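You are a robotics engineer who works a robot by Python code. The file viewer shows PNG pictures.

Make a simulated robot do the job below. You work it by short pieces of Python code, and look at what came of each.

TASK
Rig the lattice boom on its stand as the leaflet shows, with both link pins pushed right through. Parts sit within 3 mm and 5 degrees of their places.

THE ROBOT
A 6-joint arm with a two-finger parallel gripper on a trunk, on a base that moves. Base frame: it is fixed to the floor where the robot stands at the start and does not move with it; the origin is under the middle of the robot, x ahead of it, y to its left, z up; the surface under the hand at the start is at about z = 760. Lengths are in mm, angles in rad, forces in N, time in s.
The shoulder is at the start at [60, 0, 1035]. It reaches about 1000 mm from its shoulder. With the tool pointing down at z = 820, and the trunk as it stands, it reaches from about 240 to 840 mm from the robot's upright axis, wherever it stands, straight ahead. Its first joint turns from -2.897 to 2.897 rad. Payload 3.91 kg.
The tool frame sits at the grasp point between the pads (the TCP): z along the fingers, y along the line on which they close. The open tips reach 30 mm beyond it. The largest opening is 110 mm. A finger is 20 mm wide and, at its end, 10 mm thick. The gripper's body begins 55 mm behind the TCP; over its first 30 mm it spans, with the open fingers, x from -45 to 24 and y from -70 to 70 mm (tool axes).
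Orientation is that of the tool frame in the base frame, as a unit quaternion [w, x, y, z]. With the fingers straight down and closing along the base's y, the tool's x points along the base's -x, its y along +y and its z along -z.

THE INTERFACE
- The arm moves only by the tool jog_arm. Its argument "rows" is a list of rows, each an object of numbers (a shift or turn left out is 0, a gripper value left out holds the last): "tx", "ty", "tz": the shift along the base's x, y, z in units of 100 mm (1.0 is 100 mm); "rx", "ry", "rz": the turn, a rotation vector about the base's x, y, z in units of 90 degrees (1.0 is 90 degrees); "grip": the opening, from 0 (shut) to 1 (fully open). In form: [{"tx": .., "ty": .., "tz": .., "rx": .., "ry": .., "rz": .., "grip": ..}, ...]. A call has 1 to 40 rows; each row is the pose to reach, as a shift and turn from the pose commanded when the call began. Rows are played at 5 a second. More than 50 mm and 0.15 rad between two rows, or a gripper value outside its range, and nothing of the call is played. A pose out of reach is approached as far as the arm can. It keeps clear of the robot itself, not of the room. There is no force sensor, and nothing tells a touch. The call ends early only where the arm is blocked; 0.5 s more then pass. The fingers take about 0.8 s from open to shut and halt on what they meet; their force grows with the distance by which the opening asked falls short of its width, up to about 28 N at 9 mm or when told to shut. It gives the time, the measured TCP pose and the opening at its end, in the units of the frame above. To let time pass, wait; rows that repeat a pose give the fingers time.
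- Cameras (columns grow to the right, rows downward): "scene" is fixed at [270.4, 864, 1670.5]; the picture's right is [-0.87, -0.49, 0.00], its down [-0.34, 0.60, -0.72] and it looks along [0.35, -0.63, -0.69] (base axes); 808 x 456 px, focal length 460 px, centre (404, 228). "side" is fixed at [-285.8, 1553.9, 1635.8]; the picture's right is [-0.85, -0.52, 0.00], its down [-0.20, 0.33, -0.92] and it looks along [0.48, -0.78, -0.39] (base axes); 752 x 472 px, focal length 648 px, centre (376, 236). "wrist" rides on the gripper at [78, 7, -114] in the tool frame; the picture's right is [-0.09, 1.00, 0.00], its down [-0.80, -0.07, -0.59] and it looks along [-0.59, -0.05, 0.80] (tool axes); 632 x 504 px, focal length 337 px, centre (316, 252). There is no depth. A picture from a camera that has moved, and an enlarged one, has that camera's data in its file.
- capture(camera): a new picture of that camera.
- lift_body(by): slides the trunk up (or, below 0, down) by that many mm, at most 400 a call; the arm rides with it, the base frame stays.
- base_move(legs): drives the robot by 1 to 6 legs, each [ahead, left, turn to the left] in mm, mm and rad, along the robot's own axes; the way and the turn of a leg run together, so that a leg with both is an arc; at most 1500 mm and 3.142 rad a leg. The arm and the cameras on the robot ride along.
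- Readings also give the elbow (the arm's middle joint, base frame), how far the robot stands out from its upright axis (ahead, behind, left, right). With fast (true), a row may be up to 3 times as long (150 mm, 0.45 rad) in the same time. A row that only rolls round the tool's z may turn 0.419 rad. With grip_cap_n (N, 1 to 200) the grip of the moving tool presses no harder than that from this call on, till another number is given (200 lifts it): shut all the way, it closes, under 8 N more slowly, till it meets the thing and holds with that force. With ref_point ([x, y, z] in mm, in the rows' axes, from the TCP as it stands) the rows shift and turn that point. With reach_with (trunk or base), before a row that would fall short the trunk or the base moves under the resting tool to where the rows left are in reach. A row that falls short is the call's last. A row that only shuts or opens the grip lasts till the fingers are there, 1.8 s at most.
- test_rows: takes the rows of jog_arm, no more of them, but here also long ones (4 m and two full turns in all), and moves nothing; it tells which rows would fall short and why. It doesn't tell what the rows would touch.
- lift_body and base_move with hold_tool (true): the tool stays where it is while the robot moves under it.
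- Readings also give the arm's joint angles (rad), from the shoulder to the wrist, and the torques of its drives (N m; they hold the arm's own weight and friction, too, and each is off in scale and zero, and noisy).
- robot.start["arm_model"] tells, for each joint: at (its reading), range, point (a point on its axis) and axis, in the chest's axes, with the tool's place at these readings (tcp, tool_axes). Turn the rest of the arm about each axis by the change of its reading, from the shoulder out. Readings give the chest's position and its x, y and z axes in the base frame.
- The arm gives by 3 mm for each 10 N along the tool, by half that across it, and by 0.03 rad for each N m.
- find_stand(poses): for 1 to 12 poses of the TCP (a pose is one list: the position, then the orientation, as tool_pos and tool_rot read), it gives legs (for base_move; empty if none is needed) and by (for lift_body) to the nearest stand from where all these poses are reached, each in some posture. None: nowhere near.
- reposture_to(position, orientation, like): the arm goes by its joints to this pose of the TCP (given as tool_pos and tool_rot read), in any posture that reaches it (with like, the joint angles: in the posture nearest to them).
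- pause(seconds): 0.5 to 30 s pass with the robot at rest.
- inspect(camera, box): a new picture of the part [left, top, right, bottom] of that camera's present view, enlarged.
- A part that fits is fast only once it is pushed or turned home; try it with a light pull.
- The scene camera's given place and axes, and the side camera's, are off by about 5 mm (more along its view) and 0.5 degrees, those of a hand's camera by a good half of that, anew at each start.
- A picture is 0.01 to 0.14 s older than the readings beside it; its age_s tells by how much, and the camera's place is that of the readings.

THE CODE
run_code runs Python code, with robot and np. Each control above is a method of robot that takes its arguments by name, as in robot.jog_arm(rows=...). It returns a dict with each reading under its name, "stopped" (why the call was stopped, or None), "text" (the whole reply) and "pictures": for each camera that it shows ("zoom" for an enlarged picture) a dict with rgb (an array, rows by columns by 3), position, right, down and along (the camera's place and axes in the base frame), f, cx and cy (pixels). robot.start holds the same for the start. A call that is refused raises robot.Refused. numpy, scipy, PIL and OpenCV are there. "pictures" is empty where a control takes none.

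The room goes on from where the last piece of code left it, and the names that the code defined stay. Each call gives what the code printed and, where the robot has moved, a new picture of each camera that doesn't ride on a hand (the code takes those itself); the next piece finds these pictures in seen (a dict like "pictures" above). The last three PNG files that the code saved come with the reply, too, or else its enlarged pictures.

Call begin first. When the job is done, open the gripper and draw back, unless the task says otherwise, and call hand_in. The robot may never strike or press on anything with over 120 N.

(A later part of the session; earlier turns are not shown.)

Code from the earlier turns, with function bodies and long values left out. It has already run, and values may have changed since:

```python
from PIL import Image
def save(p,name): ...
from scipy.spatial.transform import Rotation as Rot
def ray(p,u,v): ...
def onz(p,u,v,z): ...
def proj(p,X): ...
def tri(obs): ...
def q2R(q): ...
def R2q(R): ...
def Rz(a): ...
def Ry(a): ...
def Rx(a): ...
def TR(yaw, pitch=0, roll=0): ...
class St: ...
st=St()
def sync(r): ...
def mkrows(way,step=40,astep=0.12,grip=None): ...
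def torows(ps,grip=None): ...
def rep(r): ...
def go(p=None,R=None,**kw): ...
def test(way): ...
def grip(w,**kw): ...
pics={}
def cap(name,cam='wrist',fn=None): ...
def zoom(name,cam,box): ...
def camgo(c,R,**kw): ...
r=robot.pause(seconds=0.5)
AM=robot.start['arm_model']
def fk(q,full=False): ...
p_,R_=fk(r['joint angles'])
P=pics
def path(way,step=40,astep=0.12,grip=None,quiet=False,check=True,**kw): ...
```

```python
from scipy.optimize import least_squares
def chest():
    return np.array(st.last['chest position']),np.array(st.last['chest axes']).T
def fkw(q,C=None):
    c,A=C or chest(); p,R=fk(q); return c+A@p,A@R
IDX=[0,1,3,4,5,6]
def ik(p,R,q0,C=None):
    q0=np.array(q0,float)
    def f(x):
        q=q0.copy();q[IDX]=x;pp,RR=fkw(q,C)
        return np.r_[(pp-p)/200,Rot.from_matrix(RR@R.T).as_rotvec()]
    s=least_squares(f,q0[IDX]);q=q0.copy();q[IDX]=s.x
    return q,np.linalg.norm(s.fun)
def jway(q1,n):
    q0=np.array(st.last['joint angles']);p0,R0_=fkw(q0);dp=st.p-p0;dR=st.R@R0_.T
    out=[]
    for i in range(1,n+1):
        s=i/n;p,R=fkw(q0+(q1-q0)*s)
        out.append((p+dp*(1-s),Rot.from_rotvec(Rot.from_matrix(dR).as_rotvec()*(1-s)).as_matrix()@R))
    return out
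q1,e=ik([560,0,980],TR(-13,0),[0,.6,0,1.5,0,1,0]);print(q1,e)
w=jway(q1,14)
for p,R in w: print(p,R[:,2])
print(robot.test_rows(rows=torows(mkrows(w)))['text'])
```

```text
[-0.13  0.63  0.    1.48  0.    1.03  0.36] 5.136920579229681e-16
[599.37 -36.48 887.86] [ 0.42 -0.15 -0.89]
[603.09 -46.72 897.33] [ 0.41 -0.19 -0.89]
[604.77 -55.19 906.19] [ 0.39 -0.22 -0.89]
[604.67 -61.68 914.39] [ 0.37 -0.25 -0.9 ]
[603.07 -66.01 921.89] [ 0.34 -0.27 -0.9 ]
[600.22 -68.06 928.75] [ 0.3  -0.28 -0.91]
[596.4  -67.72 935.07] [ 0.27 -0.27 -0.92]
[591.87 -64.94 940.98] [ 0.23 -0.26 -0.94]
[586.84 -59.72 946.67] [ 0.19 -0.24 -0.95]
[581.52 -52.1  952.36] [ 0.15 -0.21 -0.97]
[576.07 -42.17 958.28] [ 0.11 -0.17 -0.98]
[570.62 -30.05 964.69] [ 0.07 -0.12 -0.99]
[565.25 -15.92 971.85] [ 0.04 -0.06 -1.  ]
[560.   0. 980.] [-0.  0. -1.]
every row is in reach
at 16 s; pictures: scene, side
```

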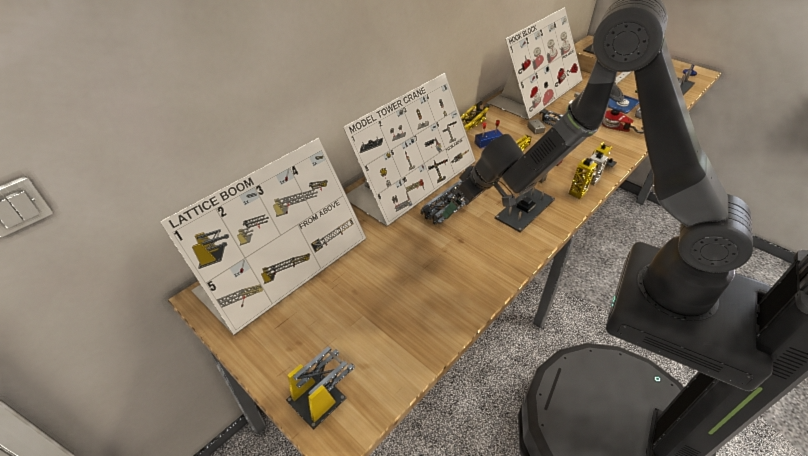

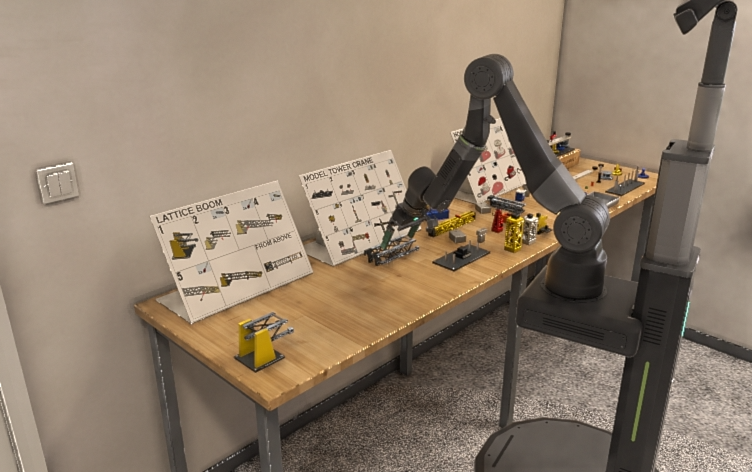

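```python
path(w)
go([500,0,1050],TR(-13,0))
def base_to(x,y,h,**kw):
    bx,by,bh=st.last['robot x, y, heading']
    d=Rz(-np.degrees(bh))@np.array([x-bx,y-by,0])
    legs=[[float(d[0]),float(d[1]),0.0]] if np.hypot(*d[:2])>2 else []
    if abs(h-bh)>0.01: legs.append([0,0,float(h-bh)])
    r=robot.base_move(legs=legs,**kw); sync(r); print(r['text']); return r
r=base_to(30,240,-0.227)
```

```text
t 19.2 pos [559.4   1.4 980.3] err [-0.6  1.4  0.3] rerr(deg) [ 0.21 -0.14  0.26] w 110.0 stop None
t 20.4 pos [ 498.4    0.  1050. ] err [-1.6  0.   0. ] rerr(deg) [ 0.09 -0.24  0.26] w 110.0 stop None
t: 23.1
tool_pos: [517.6, 124.1, 1049.7]
tool_rot: [0.003, 0.227, 0.974, 0.001]
gripper_width: 110.0
joint angles: [-0.15, 0.408, 0.0, 1.585, 0.0, 1.143, 0.37]
joint torques: [0.53, -15.93, -0.57, -7.31, -0.73, -0.06, 0.01]
elbow: [217.6, 213.3, 1450.5]
trunk travel left (down, up): [-450.0, 90.0]
robot x, y, heading: [33.0, 239.3, -0.235]
stands out: [546.0, 280.0, 280.0, 280.0]
chest position: [33.8, 239.7, 1035.2]
chest axes: [[0.9724, -0.2332, -0.0008], [0.2332, 0.9724, -0.0002], [0.0008, 0.0, 1.0]]
at 23 s; pictures: scene, side
```

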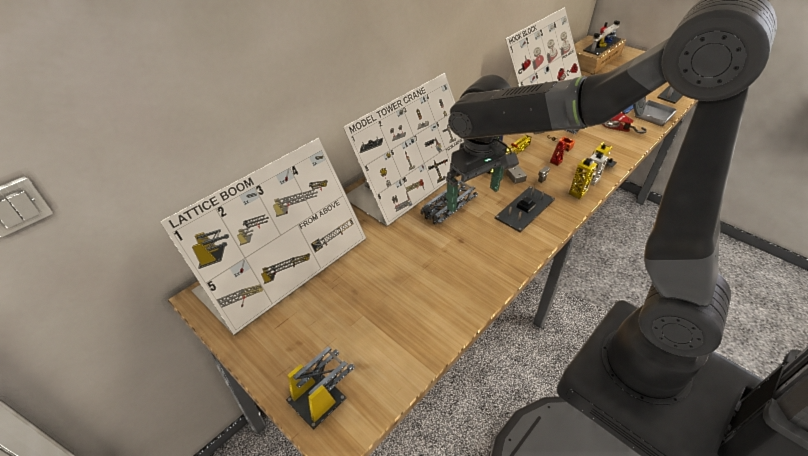

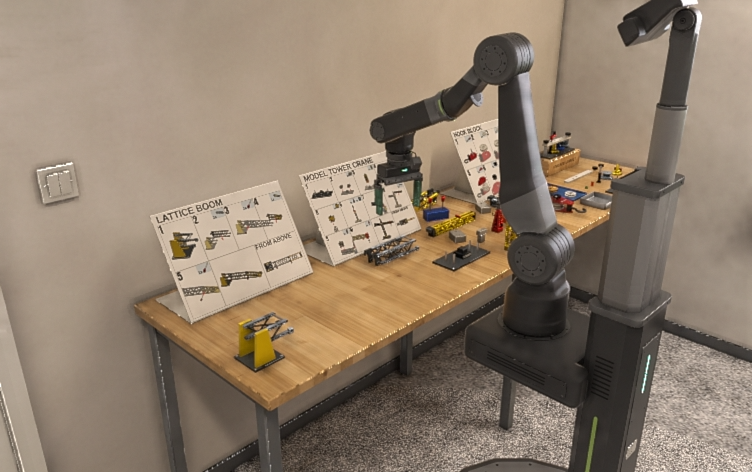

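```python
camgo([660,370,1090],TR(-13,27))
p=cap('L1')
print(st.last['joint angles'])
```

```text
t 26.1 pos [ 775.3  336.4 1025.7] err [-1.27  0.5   1.86] rerr(deg) [ 0.1  0.2 -0.1] w 110.0 stop None
[-0.552, 0.813, 0.0, 1.127, -0.325, 0.817, 0.723]
at 26 s; pictures: scene, side, L1.png
```

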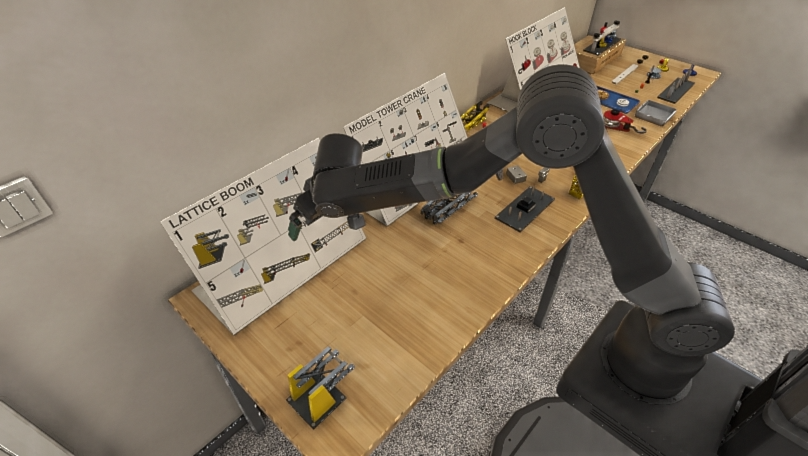

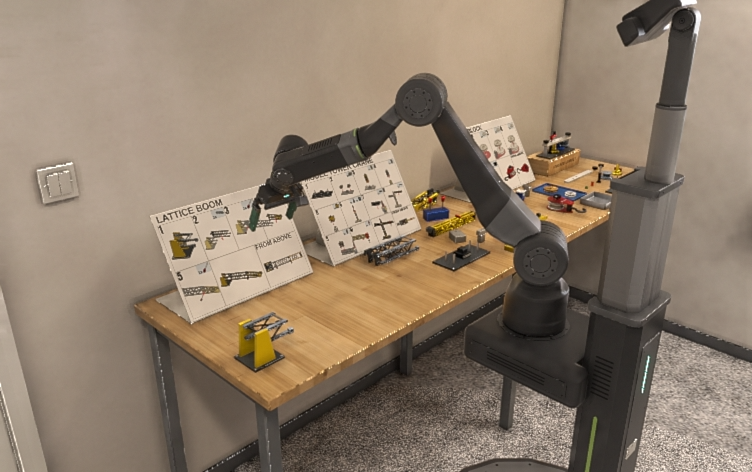

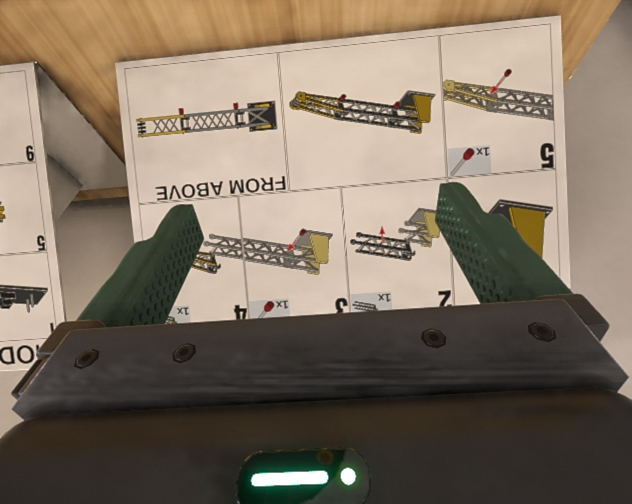

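```python
for n,b in dict(La=[125,60,290,180],Lb=[280,50,445,170],Lc=[190,200,440,300]).items():
    p=zoom(n,'wrist',b); Image.fromarray(p['rgb'][::-1,::-1].copy()).resize((1264,1008),Image.LANCZOS).save(n+'.png')
```

```text
at 26 s; pictures: La.png, Lb.png, Lc.png
```

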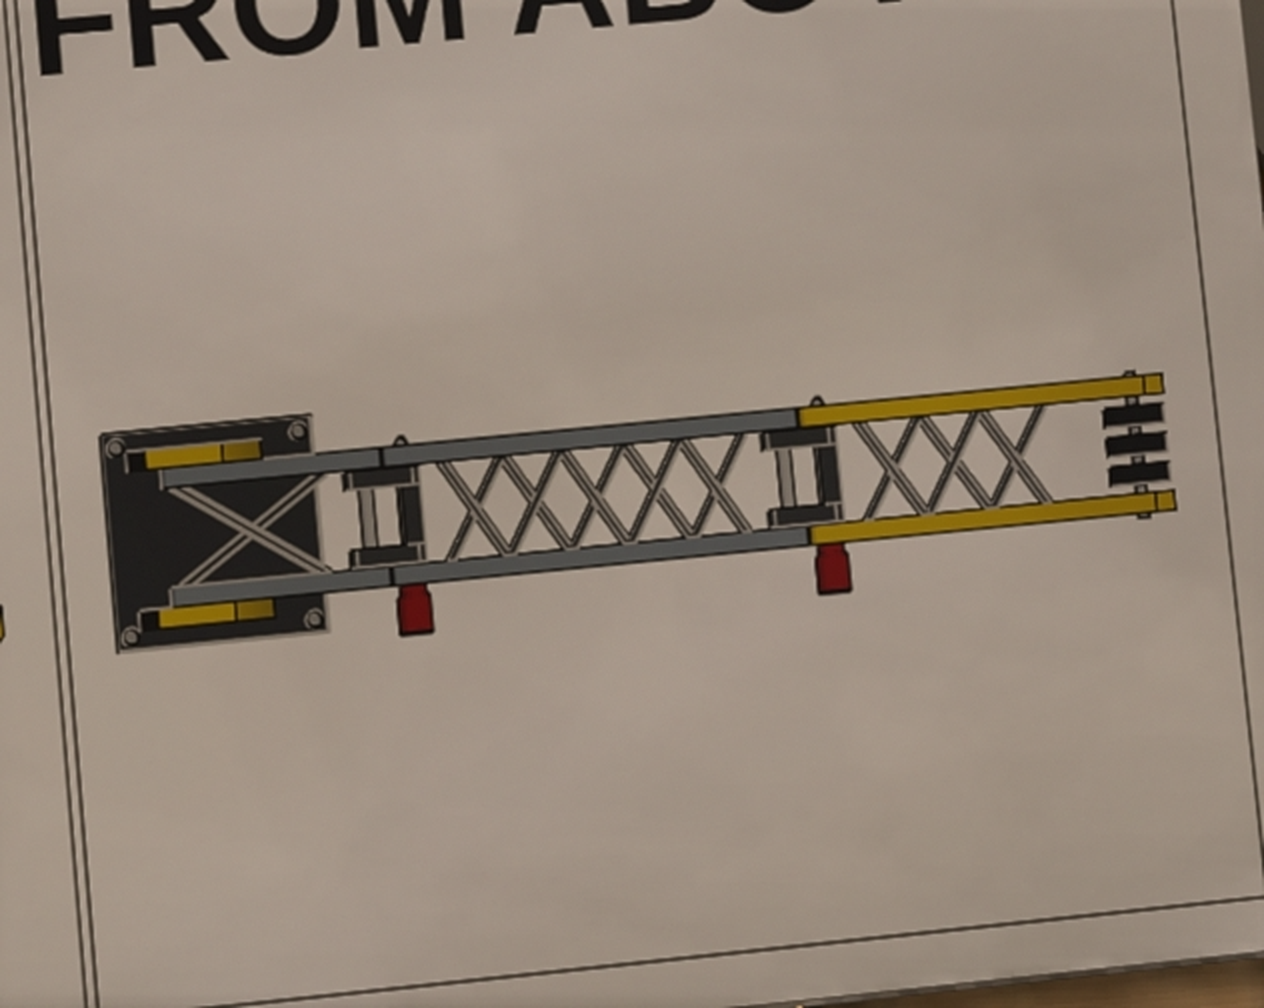

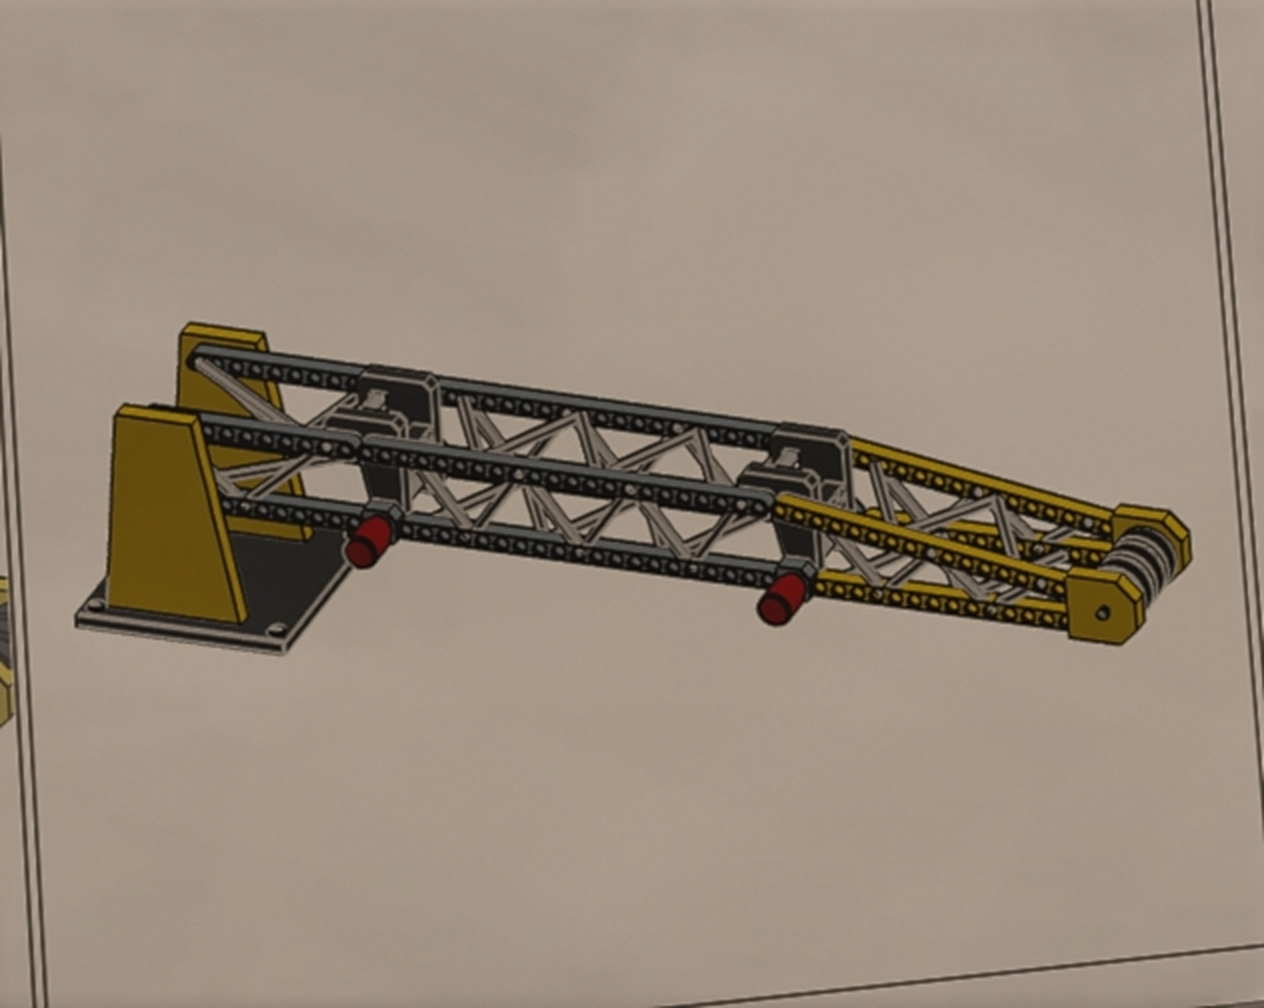

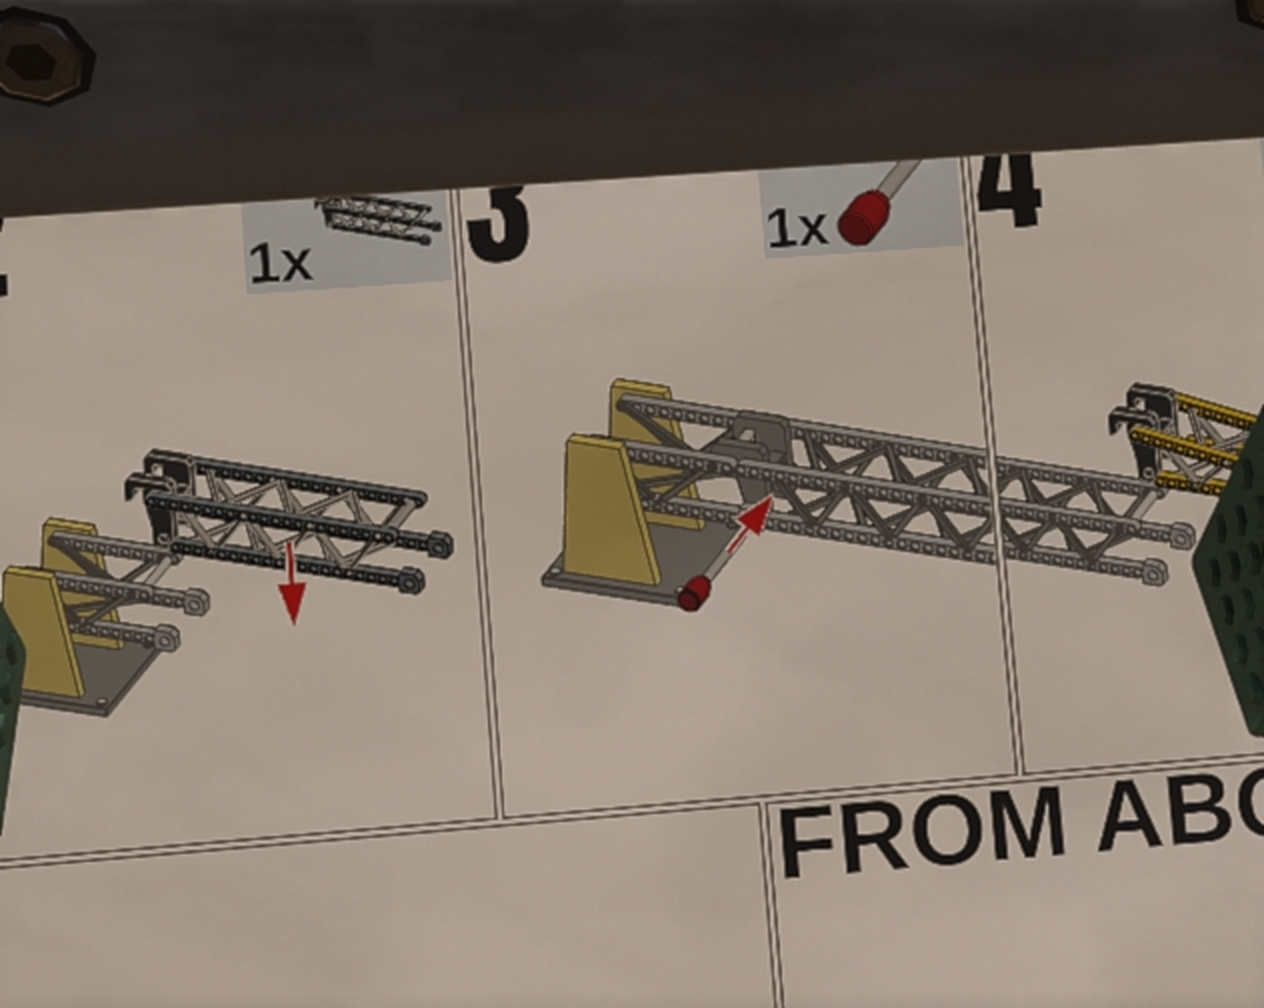

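```python
go([600,450,1050],TR(-13,10))
camgo([450,560,1010],TR(-13,15))
p=cap('s1');print(st.last['joint angles'])
c=proj(p,[630,520,840]);print(c)
zoom('s1z','wrist',[c[0]-110,c[1]-88,c[0]+110,c[1]+88])
```

```text
t 27.8 pos [ 599.1  449.1 1049.9] err [-0.9 -0.9 -0.1] rerr(deg) [-0.45  0.24 -0.07] w 110.0 stop None
t 29.3 pos [549.6 528.7 920.3] err [-0.99 -0.89  0.23] rerr(deg) [-0.26  0.11  0.1 ] w 110.0 stop None
[-1.012, 0.763, 0.0, 1.541, -0.339, 0.724, 1.244]
[335.92 226.63]
at 29 s; pictures: scene, side, s1.png, s1z.png
```

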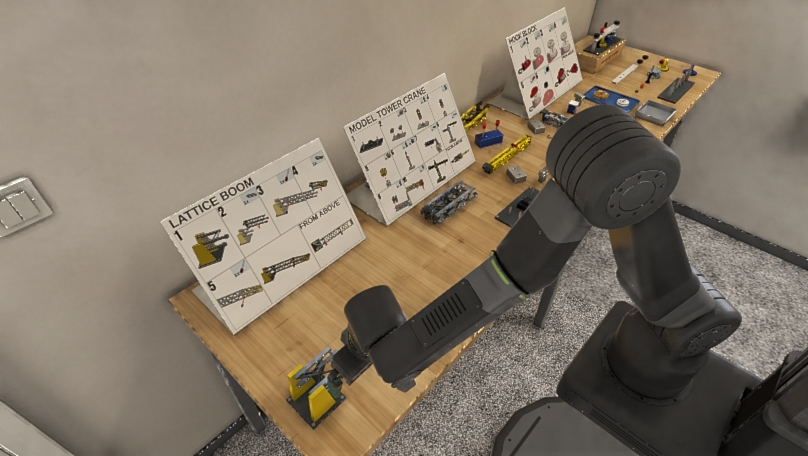

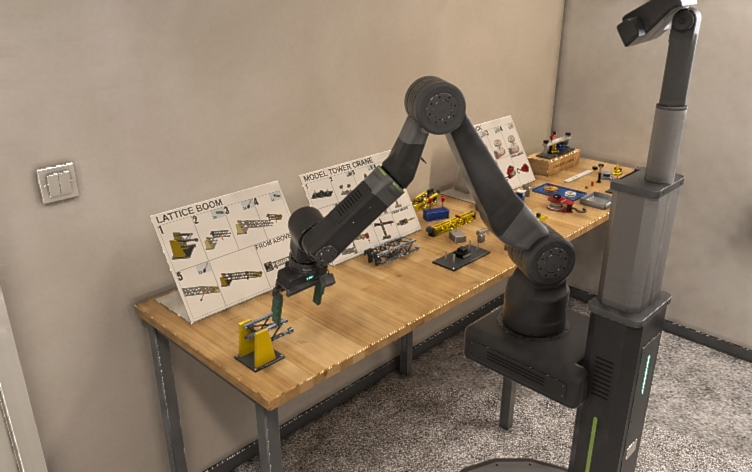

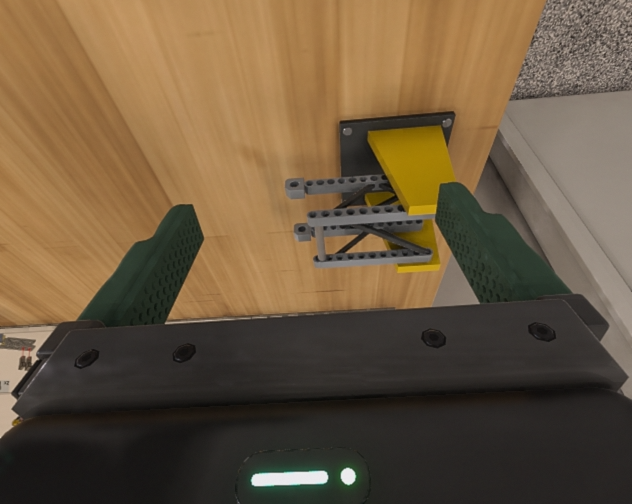

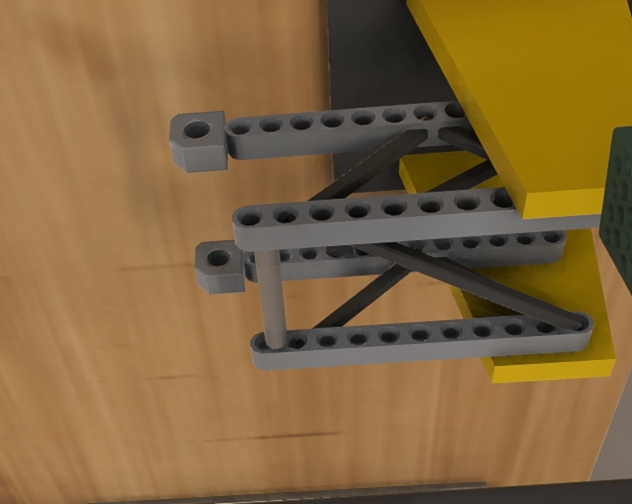

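```python
def look(name,X,half=80):
    p=cap(name,fn='tmp_'+name+'.jpg'); c=proj(p,X)
    hw=half;hh=half*504/632
    x0=np.clip(c[0]-hw,0,632-2*hw);y0=np.clip(c[1]-hh,0,504-2*hh)
    return zoom(name+'z','wrist',[x0,y0,x0+2*hw,y0+2*hh])
SC=np.array([625,530,830])
go([560,520,980],TR(-13,0))
go([620,520,960],TR(-13,0)); look('s2',SC,130)
go([625,540,960],TR(-103,0)); look('s3',SC,130)
go([660,600,970],TR(-103,0)); look('s4',SC,130)
```

```text
t 30.3 pos [559.8 520.5 981.5] err [-0.2  0.5  1.5] rerr(deg) [-0.1   0.13  0.26] w 110.0 stop None
t 31.1 pos [620.6 523.  961.2] err [0.6 3.  1.2] rerr(deg) [-0.09  0.24  0.14] w 110.0 stop None
t 34.5 pos [625.7 538.4 961.7] err [ 0.7 -1.6  1.7] rerr(deg) [0.11 0.23 0.09] w 110.0 stop None
t 35.4 pos [660.6 601.3 969.7] err [ 0.6  1.3 -0.3] rerr(deg) [0.11 0.23 0.25] w 110.0 stop None
at 35 s; pictures: scene, side, s2z.png, s3z.png, s4z.png
```

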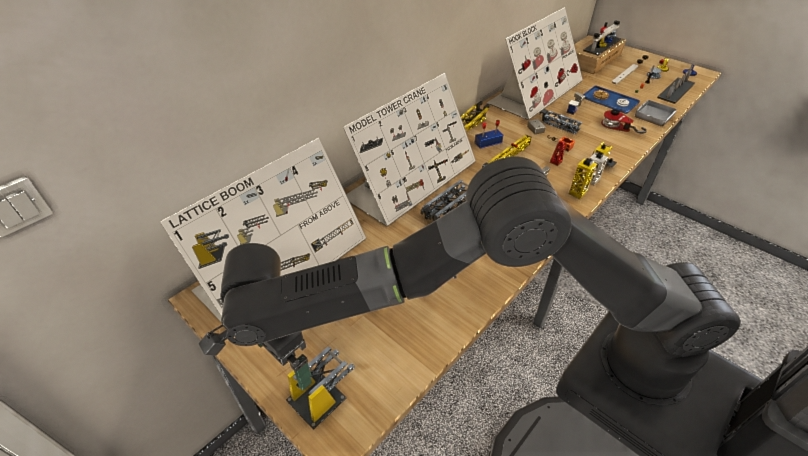

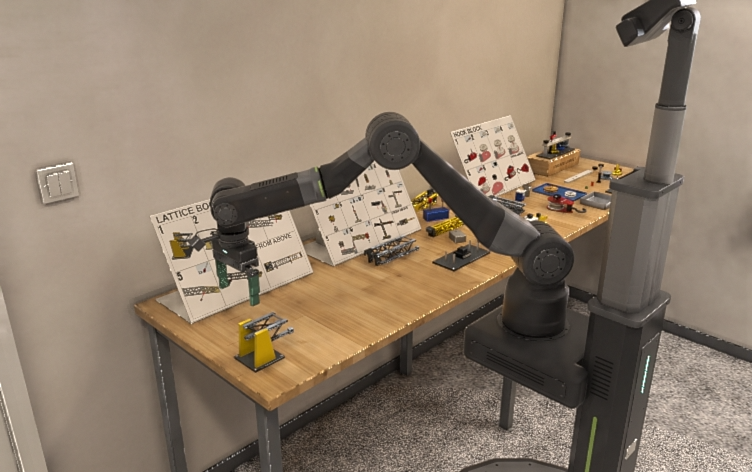

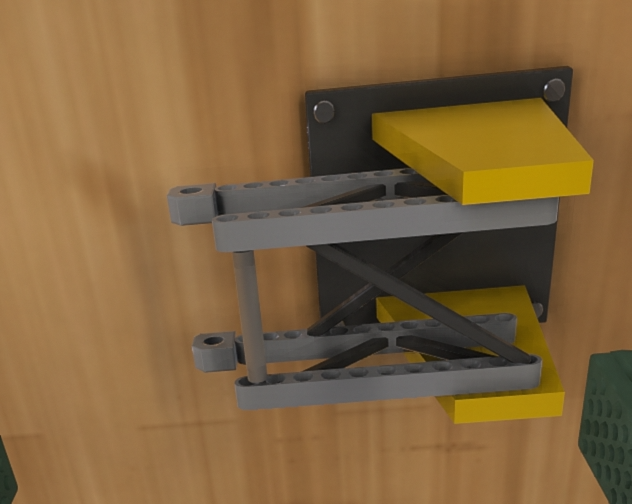

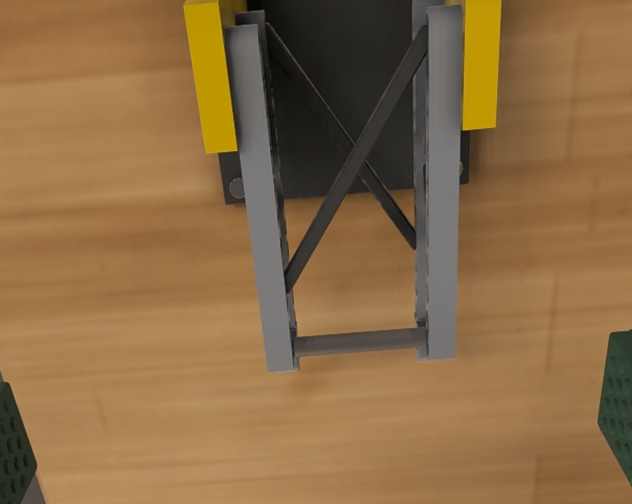

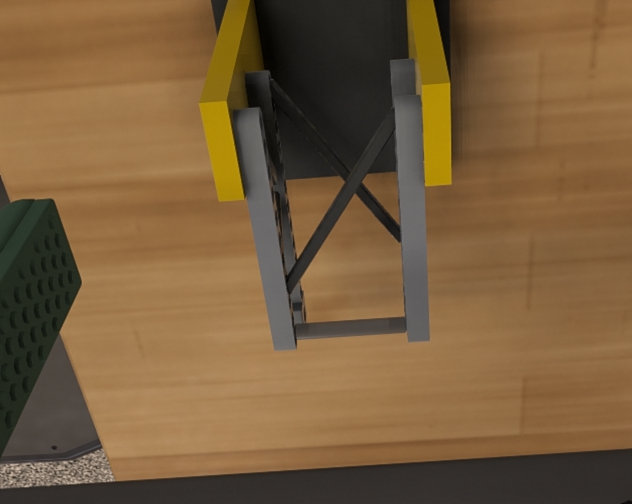

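```python
go([620,520,970],TR(-13,0))
go([615,480,960],TR(77,0)); look('s5',SC,130)
print(st.last['joint angles'])
go([560,470,950],TR(50,10)); look('s6',SC,130)
go([670,520,960],TR(140,0)); look('s7',SC,130)
print(st.last['joint angles'])
```

```text
t 38.6 pos [621.  519.8 970.8] err [ 1.  -0.2  0.8] rerr(deg) [ 0.14  0.21 -0.1 ] w 110.0 stop None
t 41.8 pos [614.8 480.2 959.9] err [-0.2  0.2 -0.1] rerr(deg) [-0.05  0.25  0.09] w 110.0 stop None
[-0.798, 0.808, 0.0, 1.216, 0.002, 1.121, -0.784]
t 43.3 pos [560.4 470.3 951.3] err [0.4 0.3 1.3] rerr(deg) [-0.26 -0.26  0.22] w 110.0 stop None
t 46.5 pos [669.4 519.9 960.4] err [-0.6 -0.1  0.4] rerr(deg) [ 0.11 -0.04  0.12] w 110.0 stop None
[-0.805, 0.939, 0.0, 0.956, 0.002, 1.241, -1.878]
at 46 s; pictures: scene, side, s5z.png, s6z.png, s7z.png
```

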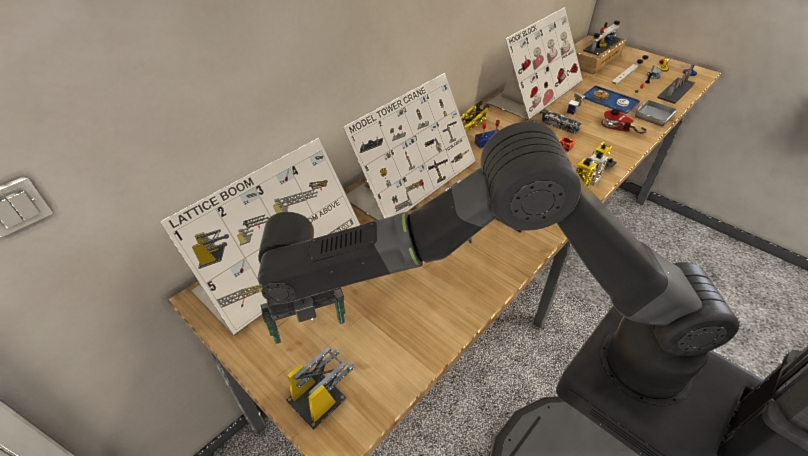

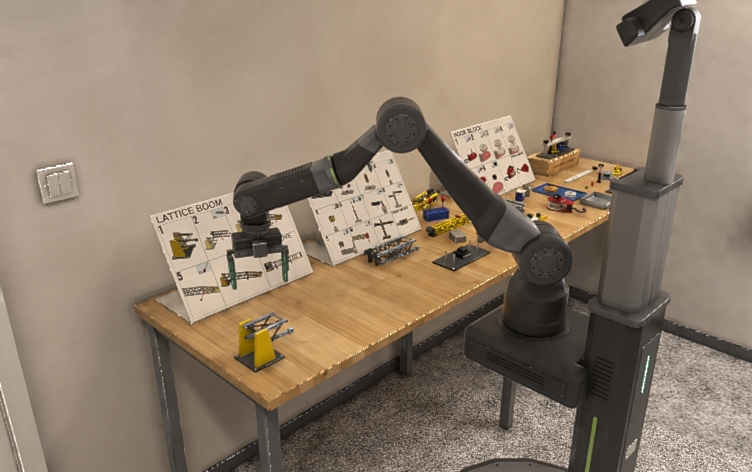

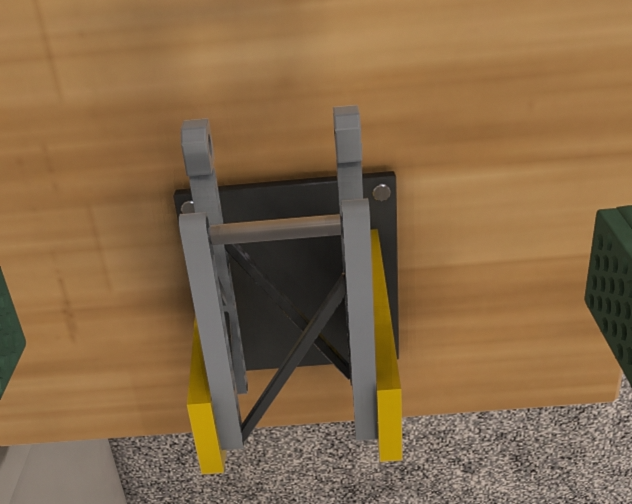

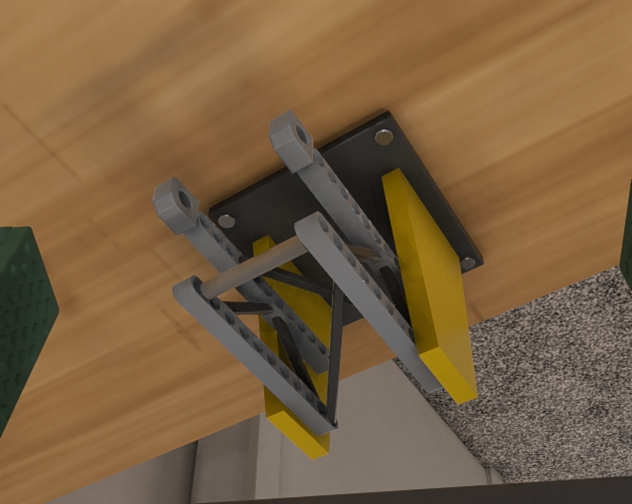

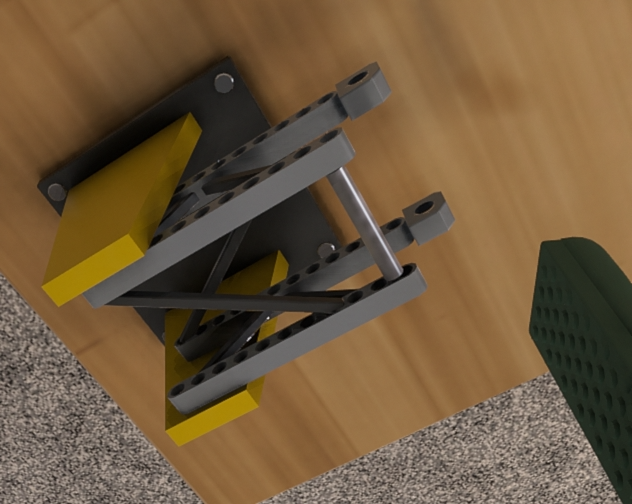

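```python
OB={
's1z':dict(A=(526,190),B=(524,219),E=(495,366),F=(492,382),G=(613,360),H=(611,375),En=(196,129),Ef=(218,258),Rf=(277,343)),
's2z':dict(A=(465,173),B=(463,204),C=(593,160),D=(590,193),E=(456,398),F=(454,422),G=(564,391),H=(562,415),S1=(323,111),S2=(553,90),En=(190,191),Ef=(213,341),Rf=(256,379)),
's3z':dict(A=(205,153),B=(237,151),E=(464,129),F=(495,127),C=(184,5),D=(217,2),S1=(238,187),Rn=(295,346),Rf=(426,338)),
's4z':dict(A=(218,201),B=(244,199),C=(200,103),D=(226,101),E=(425,185),F=(451,184),G=(423,85),H=(450,83),Rn=(295,332),Rf=(403,325)),
's5z':dict(A=(401,389),B=(377,390),C=(402,459),D=(380,461),E=(211,402),F=(188,404),G=(224,472),H=(202,474),S1=(381,192),S3=(188,207),Rn=(342,225),Rf=(211,235)),
's6z':dict(A=(438,346),B=(419,355),C=(477,397),D=(459,404),S1=(384,137),S2=(468,263),S3=(226,221),En=(302,134),Ef=(183,199),Rf=(207,291),E=(284,410),F=(267,418),G=(329,452),H=(312,459)),
's7z':dict(F=(131,234),E=(143,254),H=(42,287),G=(58,306),S3=(224,83),S1=(326,249),Rn=(393,273),B=(249,391),A=(258,406),D=(167,432),C=(178,445))}
def camR(p): return np.array([p['right'],p['down'],p['along']]).T
def corr(p,c,w=None):
    R=camR(p);o=np.array(p['position'])+R@c[:3];R=R@Rot.from_rotvec(c[3:6]).as_matrix()
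    if w is not None: o=o+w[:3];R=Rot.from_rotvec(w[3:]).as_matrix()@R
    q=dict(p);q.update(position=o,right=R[:,0],down=R[:,1],along=R[:,2]);return q
names=sorted({k for v in OB.values() for k in v});views=list(OB)
X0=np.array([tri([(P[v],*OB[v][n]) for v in views if n in OB[v]])[0] for n in names])
def res(x):
    c=x[:6];W=x[6:6+6*len(views)].reshape(-1,6);X=x[6+6*len(views):].reshape(-1,3);r=[]
    for v,w in zip(views,W):
        p=corr(P[v],c,w)
        for n,uv in OB[v].items(): r+=list((proj(p,X[names.index(n)])-uv)/1.0)
        r+=list(w[:3]/0.4)+list(w[3:]/0.0015)
    return np.r_[r,c[:3]/2.5,c[3:]/0.005]
s=least_squares(res,np.r_[np.zeros(6+6*len(views)),X0.ravel()],loss='soft_l1',x_scale='jac')
WC=s.x[:6];print('cam',WC[:3],np.degrees(WC[3:]),'rms',np.sqrt(np.mean(s.fun**2)))
W=s.x[6:6+6*len(views)].reshape(-1,6);print(np.c_[W[:,:3],np.degrees(W[:,3:])])
XS=dict(zip(names,s.x[6+6*len(views):].reshape(-1,3)))
for n in names: print(n,XS[n])
print(np.sqrt(np.diag(np.linalg.inv(s.jac.T@s.jac)))[:6]*[1,1,1,57,57,57])
```

```text
cam [-2.17 -0.45  0.23] [-0.02  0.41  0.06] rms 0.6682058614448748
[[ 0.26  0.4   0.04  0.03  0.    0.07]
 [ 0.27 -0.22 -0.21 -0.01 -0.03 -0.03]
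 [-0.12  0.25 -0.19  0.03  0.01 -0.03]
 [-0.1  -0.09  0.07 -0.02  0.01  0.03]
 [-0.29 -0.15 -0.03 -0.01  0.05  0.05]
 [-0.07 -0.2   0.15 -0.01 -0.03 -0.02]
 [ 0.08  0.1   0.14  0.01 -0.   -0.04]]
A [608.45 572.77 857.09]
B [616.02 570.98 857.47]
C [615.71 603.85 857.11]
D [623.08 602.15 857.51]
E [670.98 558.58 857.07]
Ef [647.15 487.66 817.74]
En [599.71 498.48 818.05]
F [678.31 556.69 857.41]
G [678.09 589.47 857.37]
H [685.62 587.94 857.5 ]
Rf [649.54 503.6  850.92]
Rn [611.76 512.73 850.42]
S1 [599.28 541.98 771.89]
S2 [616.01 616.1  772.57]
S3 [673.52 524.79 772.44]
[0.83 1.32 2.   0.14 0.2  0.22]
at 46 s; pictures: none, as the robot has not moved
```

```python
def C(n): return corr(P[n],WC)
class Fr:
    # axes: a along boom, n lateral (away from robot), z up
    def __init__(s,o,yaw):
        s.o=np.array(o,float);s.yaw=yaw;s.n=Rz(yaw)[:,0];s.a=-Rz(yaw)[:,1];s.M=np.array([s.a,s.n,[0,0,1]]).T
    def loc(s,X): return (np.array(X)-s.o)@s.M
    def w(s,*x): return s.o+s.M@np.array(x if len(x)==3 else x[0],float)
    def on(s,p,u,v,axis,val):
        o,d=ray(p,u,v);o=s.loc(o);d=d@s.M;return o+d*(val-o[axis])/d[axis]
rodc=(XS['Rn']+XS['Rf'])/2
F=Fr([rodc[0],rodc[1],0],-13.0)
for n in names: print(n,F.loc(XS[n]))
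p=corr(P['s1z'],WC,W[0])
for uv in [(247,218),(284,215),(320,212),(357,210),(394,207),(431,203),(468,201),(239,126),(270,123),(425,111),(196,129),(170,118),(224,111),(227,141),(183,113),(169,135),(187,145)]: print(uv,F.on(p,*uv,1,-27.8))
p=corr(P['s3z'],WC,W[2])
for uv in [(268,372),(294,371),(429,358),(455,357),(224,28),(258,25),(429,7),(462,5)]: print(uv,F.on(p,*uv,2,854.5))
for uv in [(360,333),(360,351)]: print(uv,F.on(p,*uv,2,850.7))
print('section')
print('hookeye',tri([(C('g5z'),269,117),(C('g1z'),508,186),(C('g2z'),514,270)]))
print('eye',tri([(C('g5y'),171,155),(C('g1z'),60,191),(C('g2z'),155,276)]))
print('top first',tri([(C('g5y'),201,300),(C('g1z'),76,229),(C('g2z'),168,314)]))
print('top last',tri([(C('g5z'),315,230),(C('g1z'),539,204)]))
print('hook top outer end',tri([(C('g5z'),427,311),(C('g4z'),262,222),(C('g1z'),594,236)]))
print('rod near',tri([(C('g3z'),231,402),(C('g4'),325.5,291.5),(C('g1z'),90,245)]))
print('rod far',tri([(C('g3z'),418,391),(C('g4'),369,289.5),(C('g1z'),102,336)]))
```

```text
A [-57.95 -36.16 857.09]
B [-57.91 -28.39 857.47]
C [-89.87 -36.08 857.11]
D [-89.87 -28.52 857.51]
E [-58.19  27.95 857.07]
Ef [ 16.27  20.69 817.74]
En [ 16.4  -27.97 818.05]
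F [-58.    35.52 857.41]
G [-89.89  27.93 857.37]
H [-90.09  35.62 857.5 ]
Rf [  0.2   19.43 850.92]
Rn [ -0.2  -19.43 850.42]
S1 [-25.89 -38.17 771.89]
S2 [-101.88  -38.55  772.57]
S3 [-25.84  38.03 772.44]
(247, 218) [  4.05 -27.8  850.26]
(284, 215) [ -4.54 -27.8  850.15]
(320, 212) [-12.88 -27.8  850.02]
(357, 210) [-21.39 -27.8  850.24]
(394, 207) [-29.9  -27.8  850.13]
(431, 203) [-38.43 -27.8  849.71]
(468, 201) [-46.85 -27.8  849.93]
(239, 126) [  5.55 -27.8  817.6 ]
(270, 123) [ -2.32 -27.8  817.36]
(425, 111) [-41.28 -27.8  817.33]
(196, 129) [ 16.48 -27.8  817.49]
(170, 118) [ 23.29 -27.8  812.41]
(224, 111) [  9.35 -27.8  811.29]
(227, 141) [  8.61 -27.8  822.95]
(183, 113) [ 19.97 -27.8  810.82]
(169, 135) [ 23.32 -27.8  819.  ]
(187, 145) [ 18.65 -27.8  823.31]
(268, 372) [  5.53 -27.86 854.5 ]
(294, 371) [  5.85 -20.1  854.5 ]
(429, 358) [  4.94  19.98 854.5 ]
(455, 357) [  5.26  27.62 854.5 ]
(224, 28) [-84.34 -28.   854.5 ]
(258, 25) [-84.29 -20.02 854.5 ]
(429, 7) [-84.58  19.67 854.5 ]
(462, 5) [-84.35  27.24 854.5 ]
(360, 333) [ -2.96   0.18 850.7 ]
(360, 351) [  2.85  -0.09 850.7 ]
section
hookeye (array([671.73, -17.54, 766.  ]), [array([7.1, 3.5]), array([-2.9,  0.5]), array([-0.4, -1.4])])
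eye (array([ 616.32, -186.84,  771.19]), [array([15.5, 10.8]), array([-4. , -2.8]), array([-0.5, -2. ])])
top first (array([ 620.63, -175.89,  801.76]), [array([15.7,  9.5]), array([-2.7, -2.2]), array([-1.9, -2.2])])
top last (array([664.04, -11.27, 798.98]), [array([7.2, 1.6]), array([-3.4, -0.5])])
hook top outer end (array([672.44,   3.46, 814.27]), [array([4.8, 6.5]), array([ 3.1, -1.3]), array([-3., -4.])])
rod near (array([ 627.48, -171.81,  805.89]), [array([-0.7, -5.1]), array([0.3, 0.7]), array([-1.3, -0.2])])
rod far (array([ 665.83, -181.9 ,  806.04]), [array([ 3.1, -4.5]), array([-0.2,  0.9]), array([-0.6, -1.1])])
at 46 s; pictures: none, as the robot has not moved
```

```python
go([620,400,1000],TR(30,0))
go([560,100,1000],TR(-13,0))
GC=np.array([668,-90,790])
go([570,-70,930],TR(-13,8)); look('h1',GC,125)
go([600,-40,960],TR(-60,0))
go([660,-30,910],TR(-104.5,0)); look('h2',GC+[5,20,0],150)
go([650,-80,910],TR(-104.5,0)); look('h3',GC+[0,-20,0],150)
```

```text
t 50.0 pos [ 621.6  399.3 1000.5] err [ 1.6 -0.7  0.5] rerr(deg) [ 0.   0.  -0.2] w 110.0 stop None
t 52.7 pos [ 560.5  100.9 1001.1] err [0.5 0.9 1.1] rerr(deg) [-0.   -0.    0.03] w 110.0 stop None
t 54.8 pos [573.1 -70.9 930. ] err [ 3.1 -0.9  0. ] rerr(deg) [0.14 0.49 0.35] w 110.0 stop None
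t 56.7 pos [599.3 -40.6 959.6] err [-0.7 -0.6 -0.4] rerr(deg) [-0.1   0.06 -0.  ] w 110.0 stop None
t 58.6 pos [658.7 -29.8 909.6] err [-1.3  0.2 -0.4] rerr(deg) [ 0.34  0.12 -0.29] w 110.0 stop None
t 59.4 pos [650.6 -82.  909.5] err [ 0.6 -2.  -0.5] rerr(deg) [ 0.41  0.03 -0.04] w 110.0 stop None
at 59 s; pictures: scene, side, h1z.png, h2z.png, h3z.png
```

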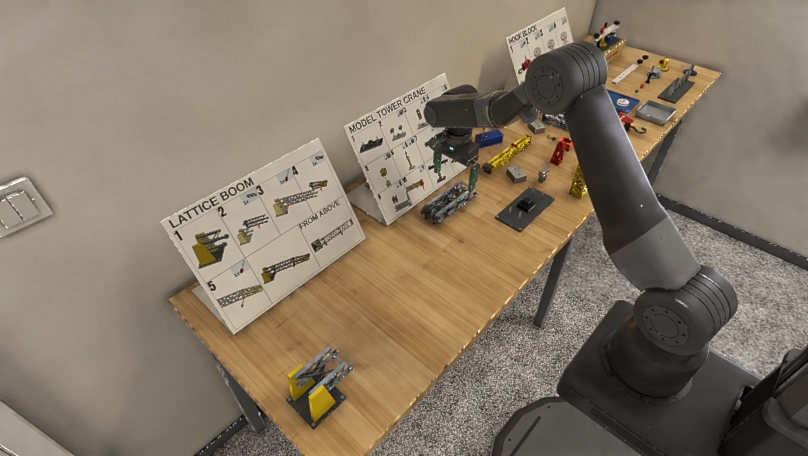

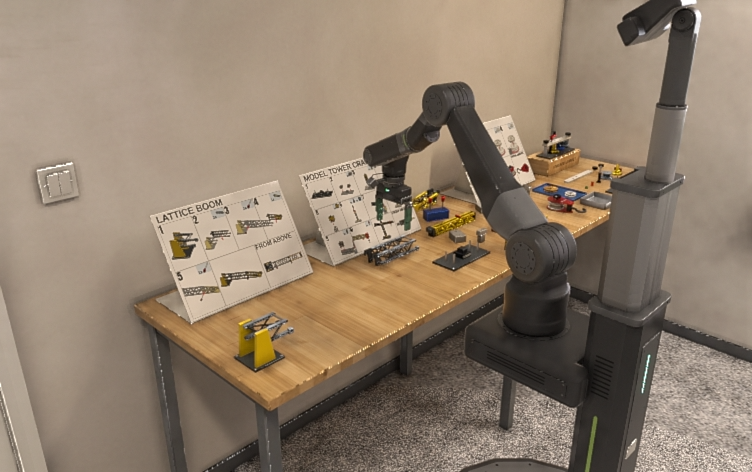

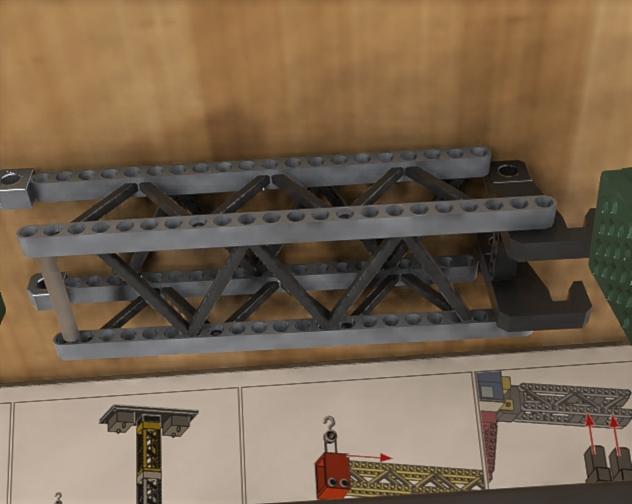

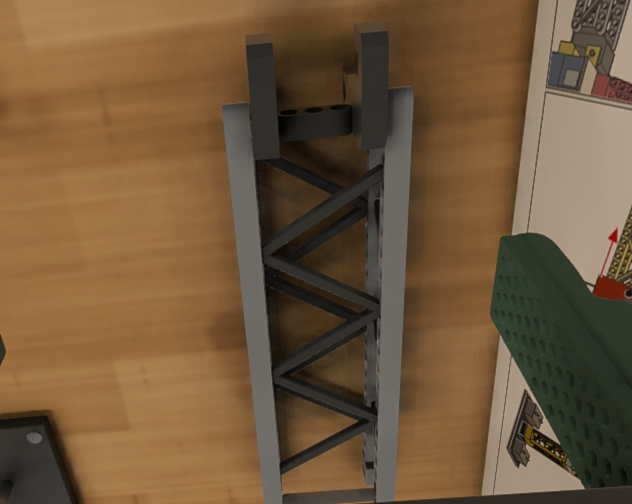

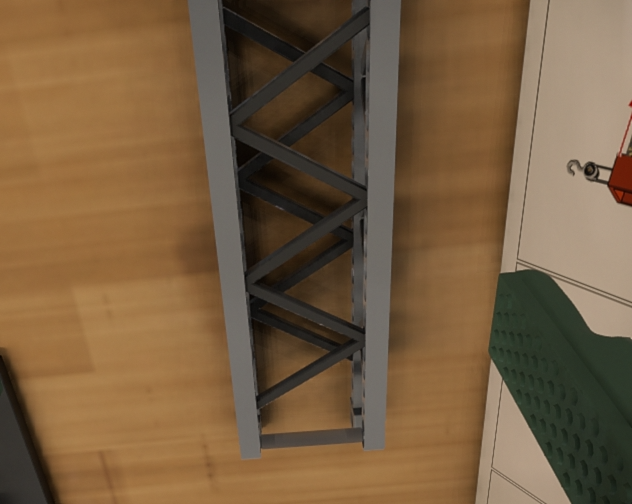

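```python
rn=tri([(C('h1z'),48,250),(C('h3z'),261,441),(C('h2z'),283,499)]);rf=tri([(C('h1z'),71,339),(C('h3z'),362,435),(C('h2z'),375,495)]);print(rn,rf)
print('hook near front',tri([(C('h2z'),254,159),(C('h1z'),512,243)]))
print('hook far front',tri([(C('h2z'),386,147),(C('h1z'),508,331)]))
for z in (802,804):
  pts=[onz(C('h2z'),*uv,z) for uv in [(223,106),(412,87)]]+[onz(C('h3z'),*uv,z) for uv in [(241,459),(384,450),(189,2),(402,2)]]
  print(np.array(pts)); m1=(pts[0]+pts[1])/2;m2=(pts[2]+pts[3])/2;d=m2-m1;print(m1,m2,np.linalg.norm(d),np.degrees(np.arctan2(-d[0],-d[1])),np.linalg.norm(pts[0]-pts[1]),np.linalg.norm(pts[2]-pts[3]))
G=Fr([m1[0],m1[1],0],-np.degrees(np.arctan2(-d[0],-d[1])))
for nm,pp,L in [('h1z',C('h1z'),[(27,232,-28),(545,202,-28),(10,179,-28),(481,152,-28),(508,170,-19.5)]),('g5z',C('g5z'),[(315,230,-28),(204,86,-28),(269,117,-19.5),(364,275,-19.5),(406,273,-19.5),(404,245,-19.5),(416,223,-19.5),(434,221,-19.5),(446,290,-19.5),(427,311,-19.5),(361,247,-19.5),(314,144,-19.5),(308,93,-19.5),(231,91,-19.5),(233,150,-19.5),(246,303,-19.5)]),('g5y',C('g5y'),[(171,155,-28),(201,300,-28),(234,150,-28)])]:
    for u,v,n in L: print(nm,u,v,G.on(pp,u,v,1,n))
for uv in [(247,44),(272,42),(360,33),(388,31),(254,159),(279,157),(361,148),(386,147)]: print(uv,G.on(C('h2z'),*uv,2,812))
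```

```text
(array([ 627.4 , -171.53,  804.28]), [array([ 0.6, -1.2]), array([ 1.2, -1.5]), array([-0.3,  2. ])]) (array([ 665.58, -182.32,  804.72]), [array([ 2. , -2.8]), array([2.1, 0. ]), array([-0.2,  2.4])])
hook near front (array([665.32, -23.91, 813.22]), [array([2.7, 3. ]), array([ 3. , -2.5])])
hook far front (array([702.23, -31.4 , 815.71]), [array([-0.1, -0.2]), array([-0. ,  0.1])])
[[ 660.26   -8.27  802.  ]
 [ 714.54  -21.83  802.  ]
 [ 615.76 -179.86  802.  ]
 [ 671.25 -194.6   802.  ]
 [ 655.12  -23.96  802.  ]
 [ 709.57  -43.09  802.  ]]
[687.4  -15.05 802.  ] [ 643.51 -187.23  802.  ] 177.68723807419053 14.301983057550839 55.94841613743789 57.41638144361676
[[ 660.48   -7.78  804.  ]
 [ 714.26  -21.21  804.  ]
 [ 616.29 -178.3   804.  ]
 [ 671.28 -192.9   804.  ]
 [ 655.29  -23.8   804.  ]
 [ 709.25  -42.76  804.  ]]
[687.37 -14.49 804.  ] [ 643.78 -185.6   804.  ] 176.5707252037281 14.291208089249045 55.43713902354528 56.89831461283863
h1z 27 232 [171.44 -28.   806.25]
h1z 545 202 [  4.61 -28.   805.74]
h1z 10 179 [184.16 -28.   773.99]
h1z 481 152 [ 19.33 -28.   774.17]
h1z 508 170 [  8.83 -19.5  773.3 ]
g5z 315 230 [  4.46 -28.   802.19]
g5z 204 86 [ 20.02 -28.   769.71]
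g5z 269 117 [  8.62 -19.5  769.79]
g5z 364 275 [ -3.79 -19.5  805.36]
g5z 406 273 [-10.65 -19.5  805.52]
g5z 404 245 [-11.09 -19.5  799.79]
g5z 416 223 [-13.68 -19.5  795.38]
g5z 434 221 [-16.71 -19.5  795.22]
g5z 446 290 [-16.61 -19.5  809.46]
g5z 427 311 [-12.98 -19.5  813.34]
g5z 361 247 [ -3.99 -19.5  799.6 ]
g5z 314 144 [  1.42 -19.5  776.68]
g5z 308 93 [  1.24 -19.5  764.82]
g5z 231 91 [ 14.79 -19.5  763.07]
g5z 233 150 [ 15.51 -19.5  776.77]
g5z 246 303 [ 15.93 -19.5  809.39]
g5y 171 155 [186.53 -28.   770.1 ]
g5y 201 300 [173.53 -28.   802.12]
g5y 234 150 [175.43 -28.   769.97]
(247, 44) [-17.56 -19.16 812.  ]
(272, 42) [-17.43 -12.38 812.  ]
(360, 33) [-17.49  11.36 812.  ]
(388, 31) [-17.29  18.86 812.  ]
(254, 159) [ 14.   -19.78 812.  ]
(279, 157) [ 14.09 -12.33 812.  ]
(361, 148) [ 13.64  11.92 812.  ]
(386, 147) [ 14.02  19.27 812.  ]
at 59 s; pictures: none, as the robot has not moved
```

```python
def meas(): return np.array(st.last['tool_pos'],float),q2R(st.last['tool_rot'])
def settle(p,R,tol=0.5,rtol=0.15,n=4,gain=0.8,quiet=True):
    p=np.array(p,float)
    for i in range(n):
        pm,Rm=meas();e=p-pm;er=Rot.from_matrix(R@Rm.T).as_rotvec()
        if np.linalg.norm(e)<tol and np.degrees(np.linalg.norm(er))<rtol*2: break
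        assert np.linalg.norm(e)<8 and np.linalg.norm(er)<0.05
        go(st.p+gain*e,Rot.from_rotvec(er*gain).as_matrix()@st.R,quiet=True,check=False)
        if not quiet: print(' ',e,np.degrees(er))
    pm,Rm=meas();print('settled err',pm-p,np.degrees(Rot.from_matrix(Rm@R.T).as_rotvec()))
RG=TR(-90+G.yaw)
grip(78)
tp=G.w(42,0,850)
go(tp,RG,step=20); settle(tp,RG,quiet=False)
p=cap('h4'); 
zoom('h4z','wrist',[170,0,470,240])
```

```text
t 60.3 pos [650.  -81.1 908.6] err [ 0.  -1.1 -1.4] rerr(deg) [ 0.41  0.03 -0.04] w 78.2 stop None
t 61.6 pos [678.7 -57.1 850. ] err [ 1.7 -1.9  0. ] rerr(deg) [0.09 0.07 0.  ] w 78.2 stop None
  [-1.7  1.9  0. ] [-0.09 -0.07 -0.  ]
  [-0.3 -0.8 -0.5] [-0.09 -0.07 -0.  ]
  [-0.3 -0.6 -0.2] [-0.09 -0.07 -0.  ]
  [ 0.5 -1.6  0.3] [ 0.25  0.05 -0.07]
settled err [-2.2 -0.3  0.5] [-0.23  0.11  0.07]
at 64 s; pictures: scene, side, h4.png, h4z.png
```

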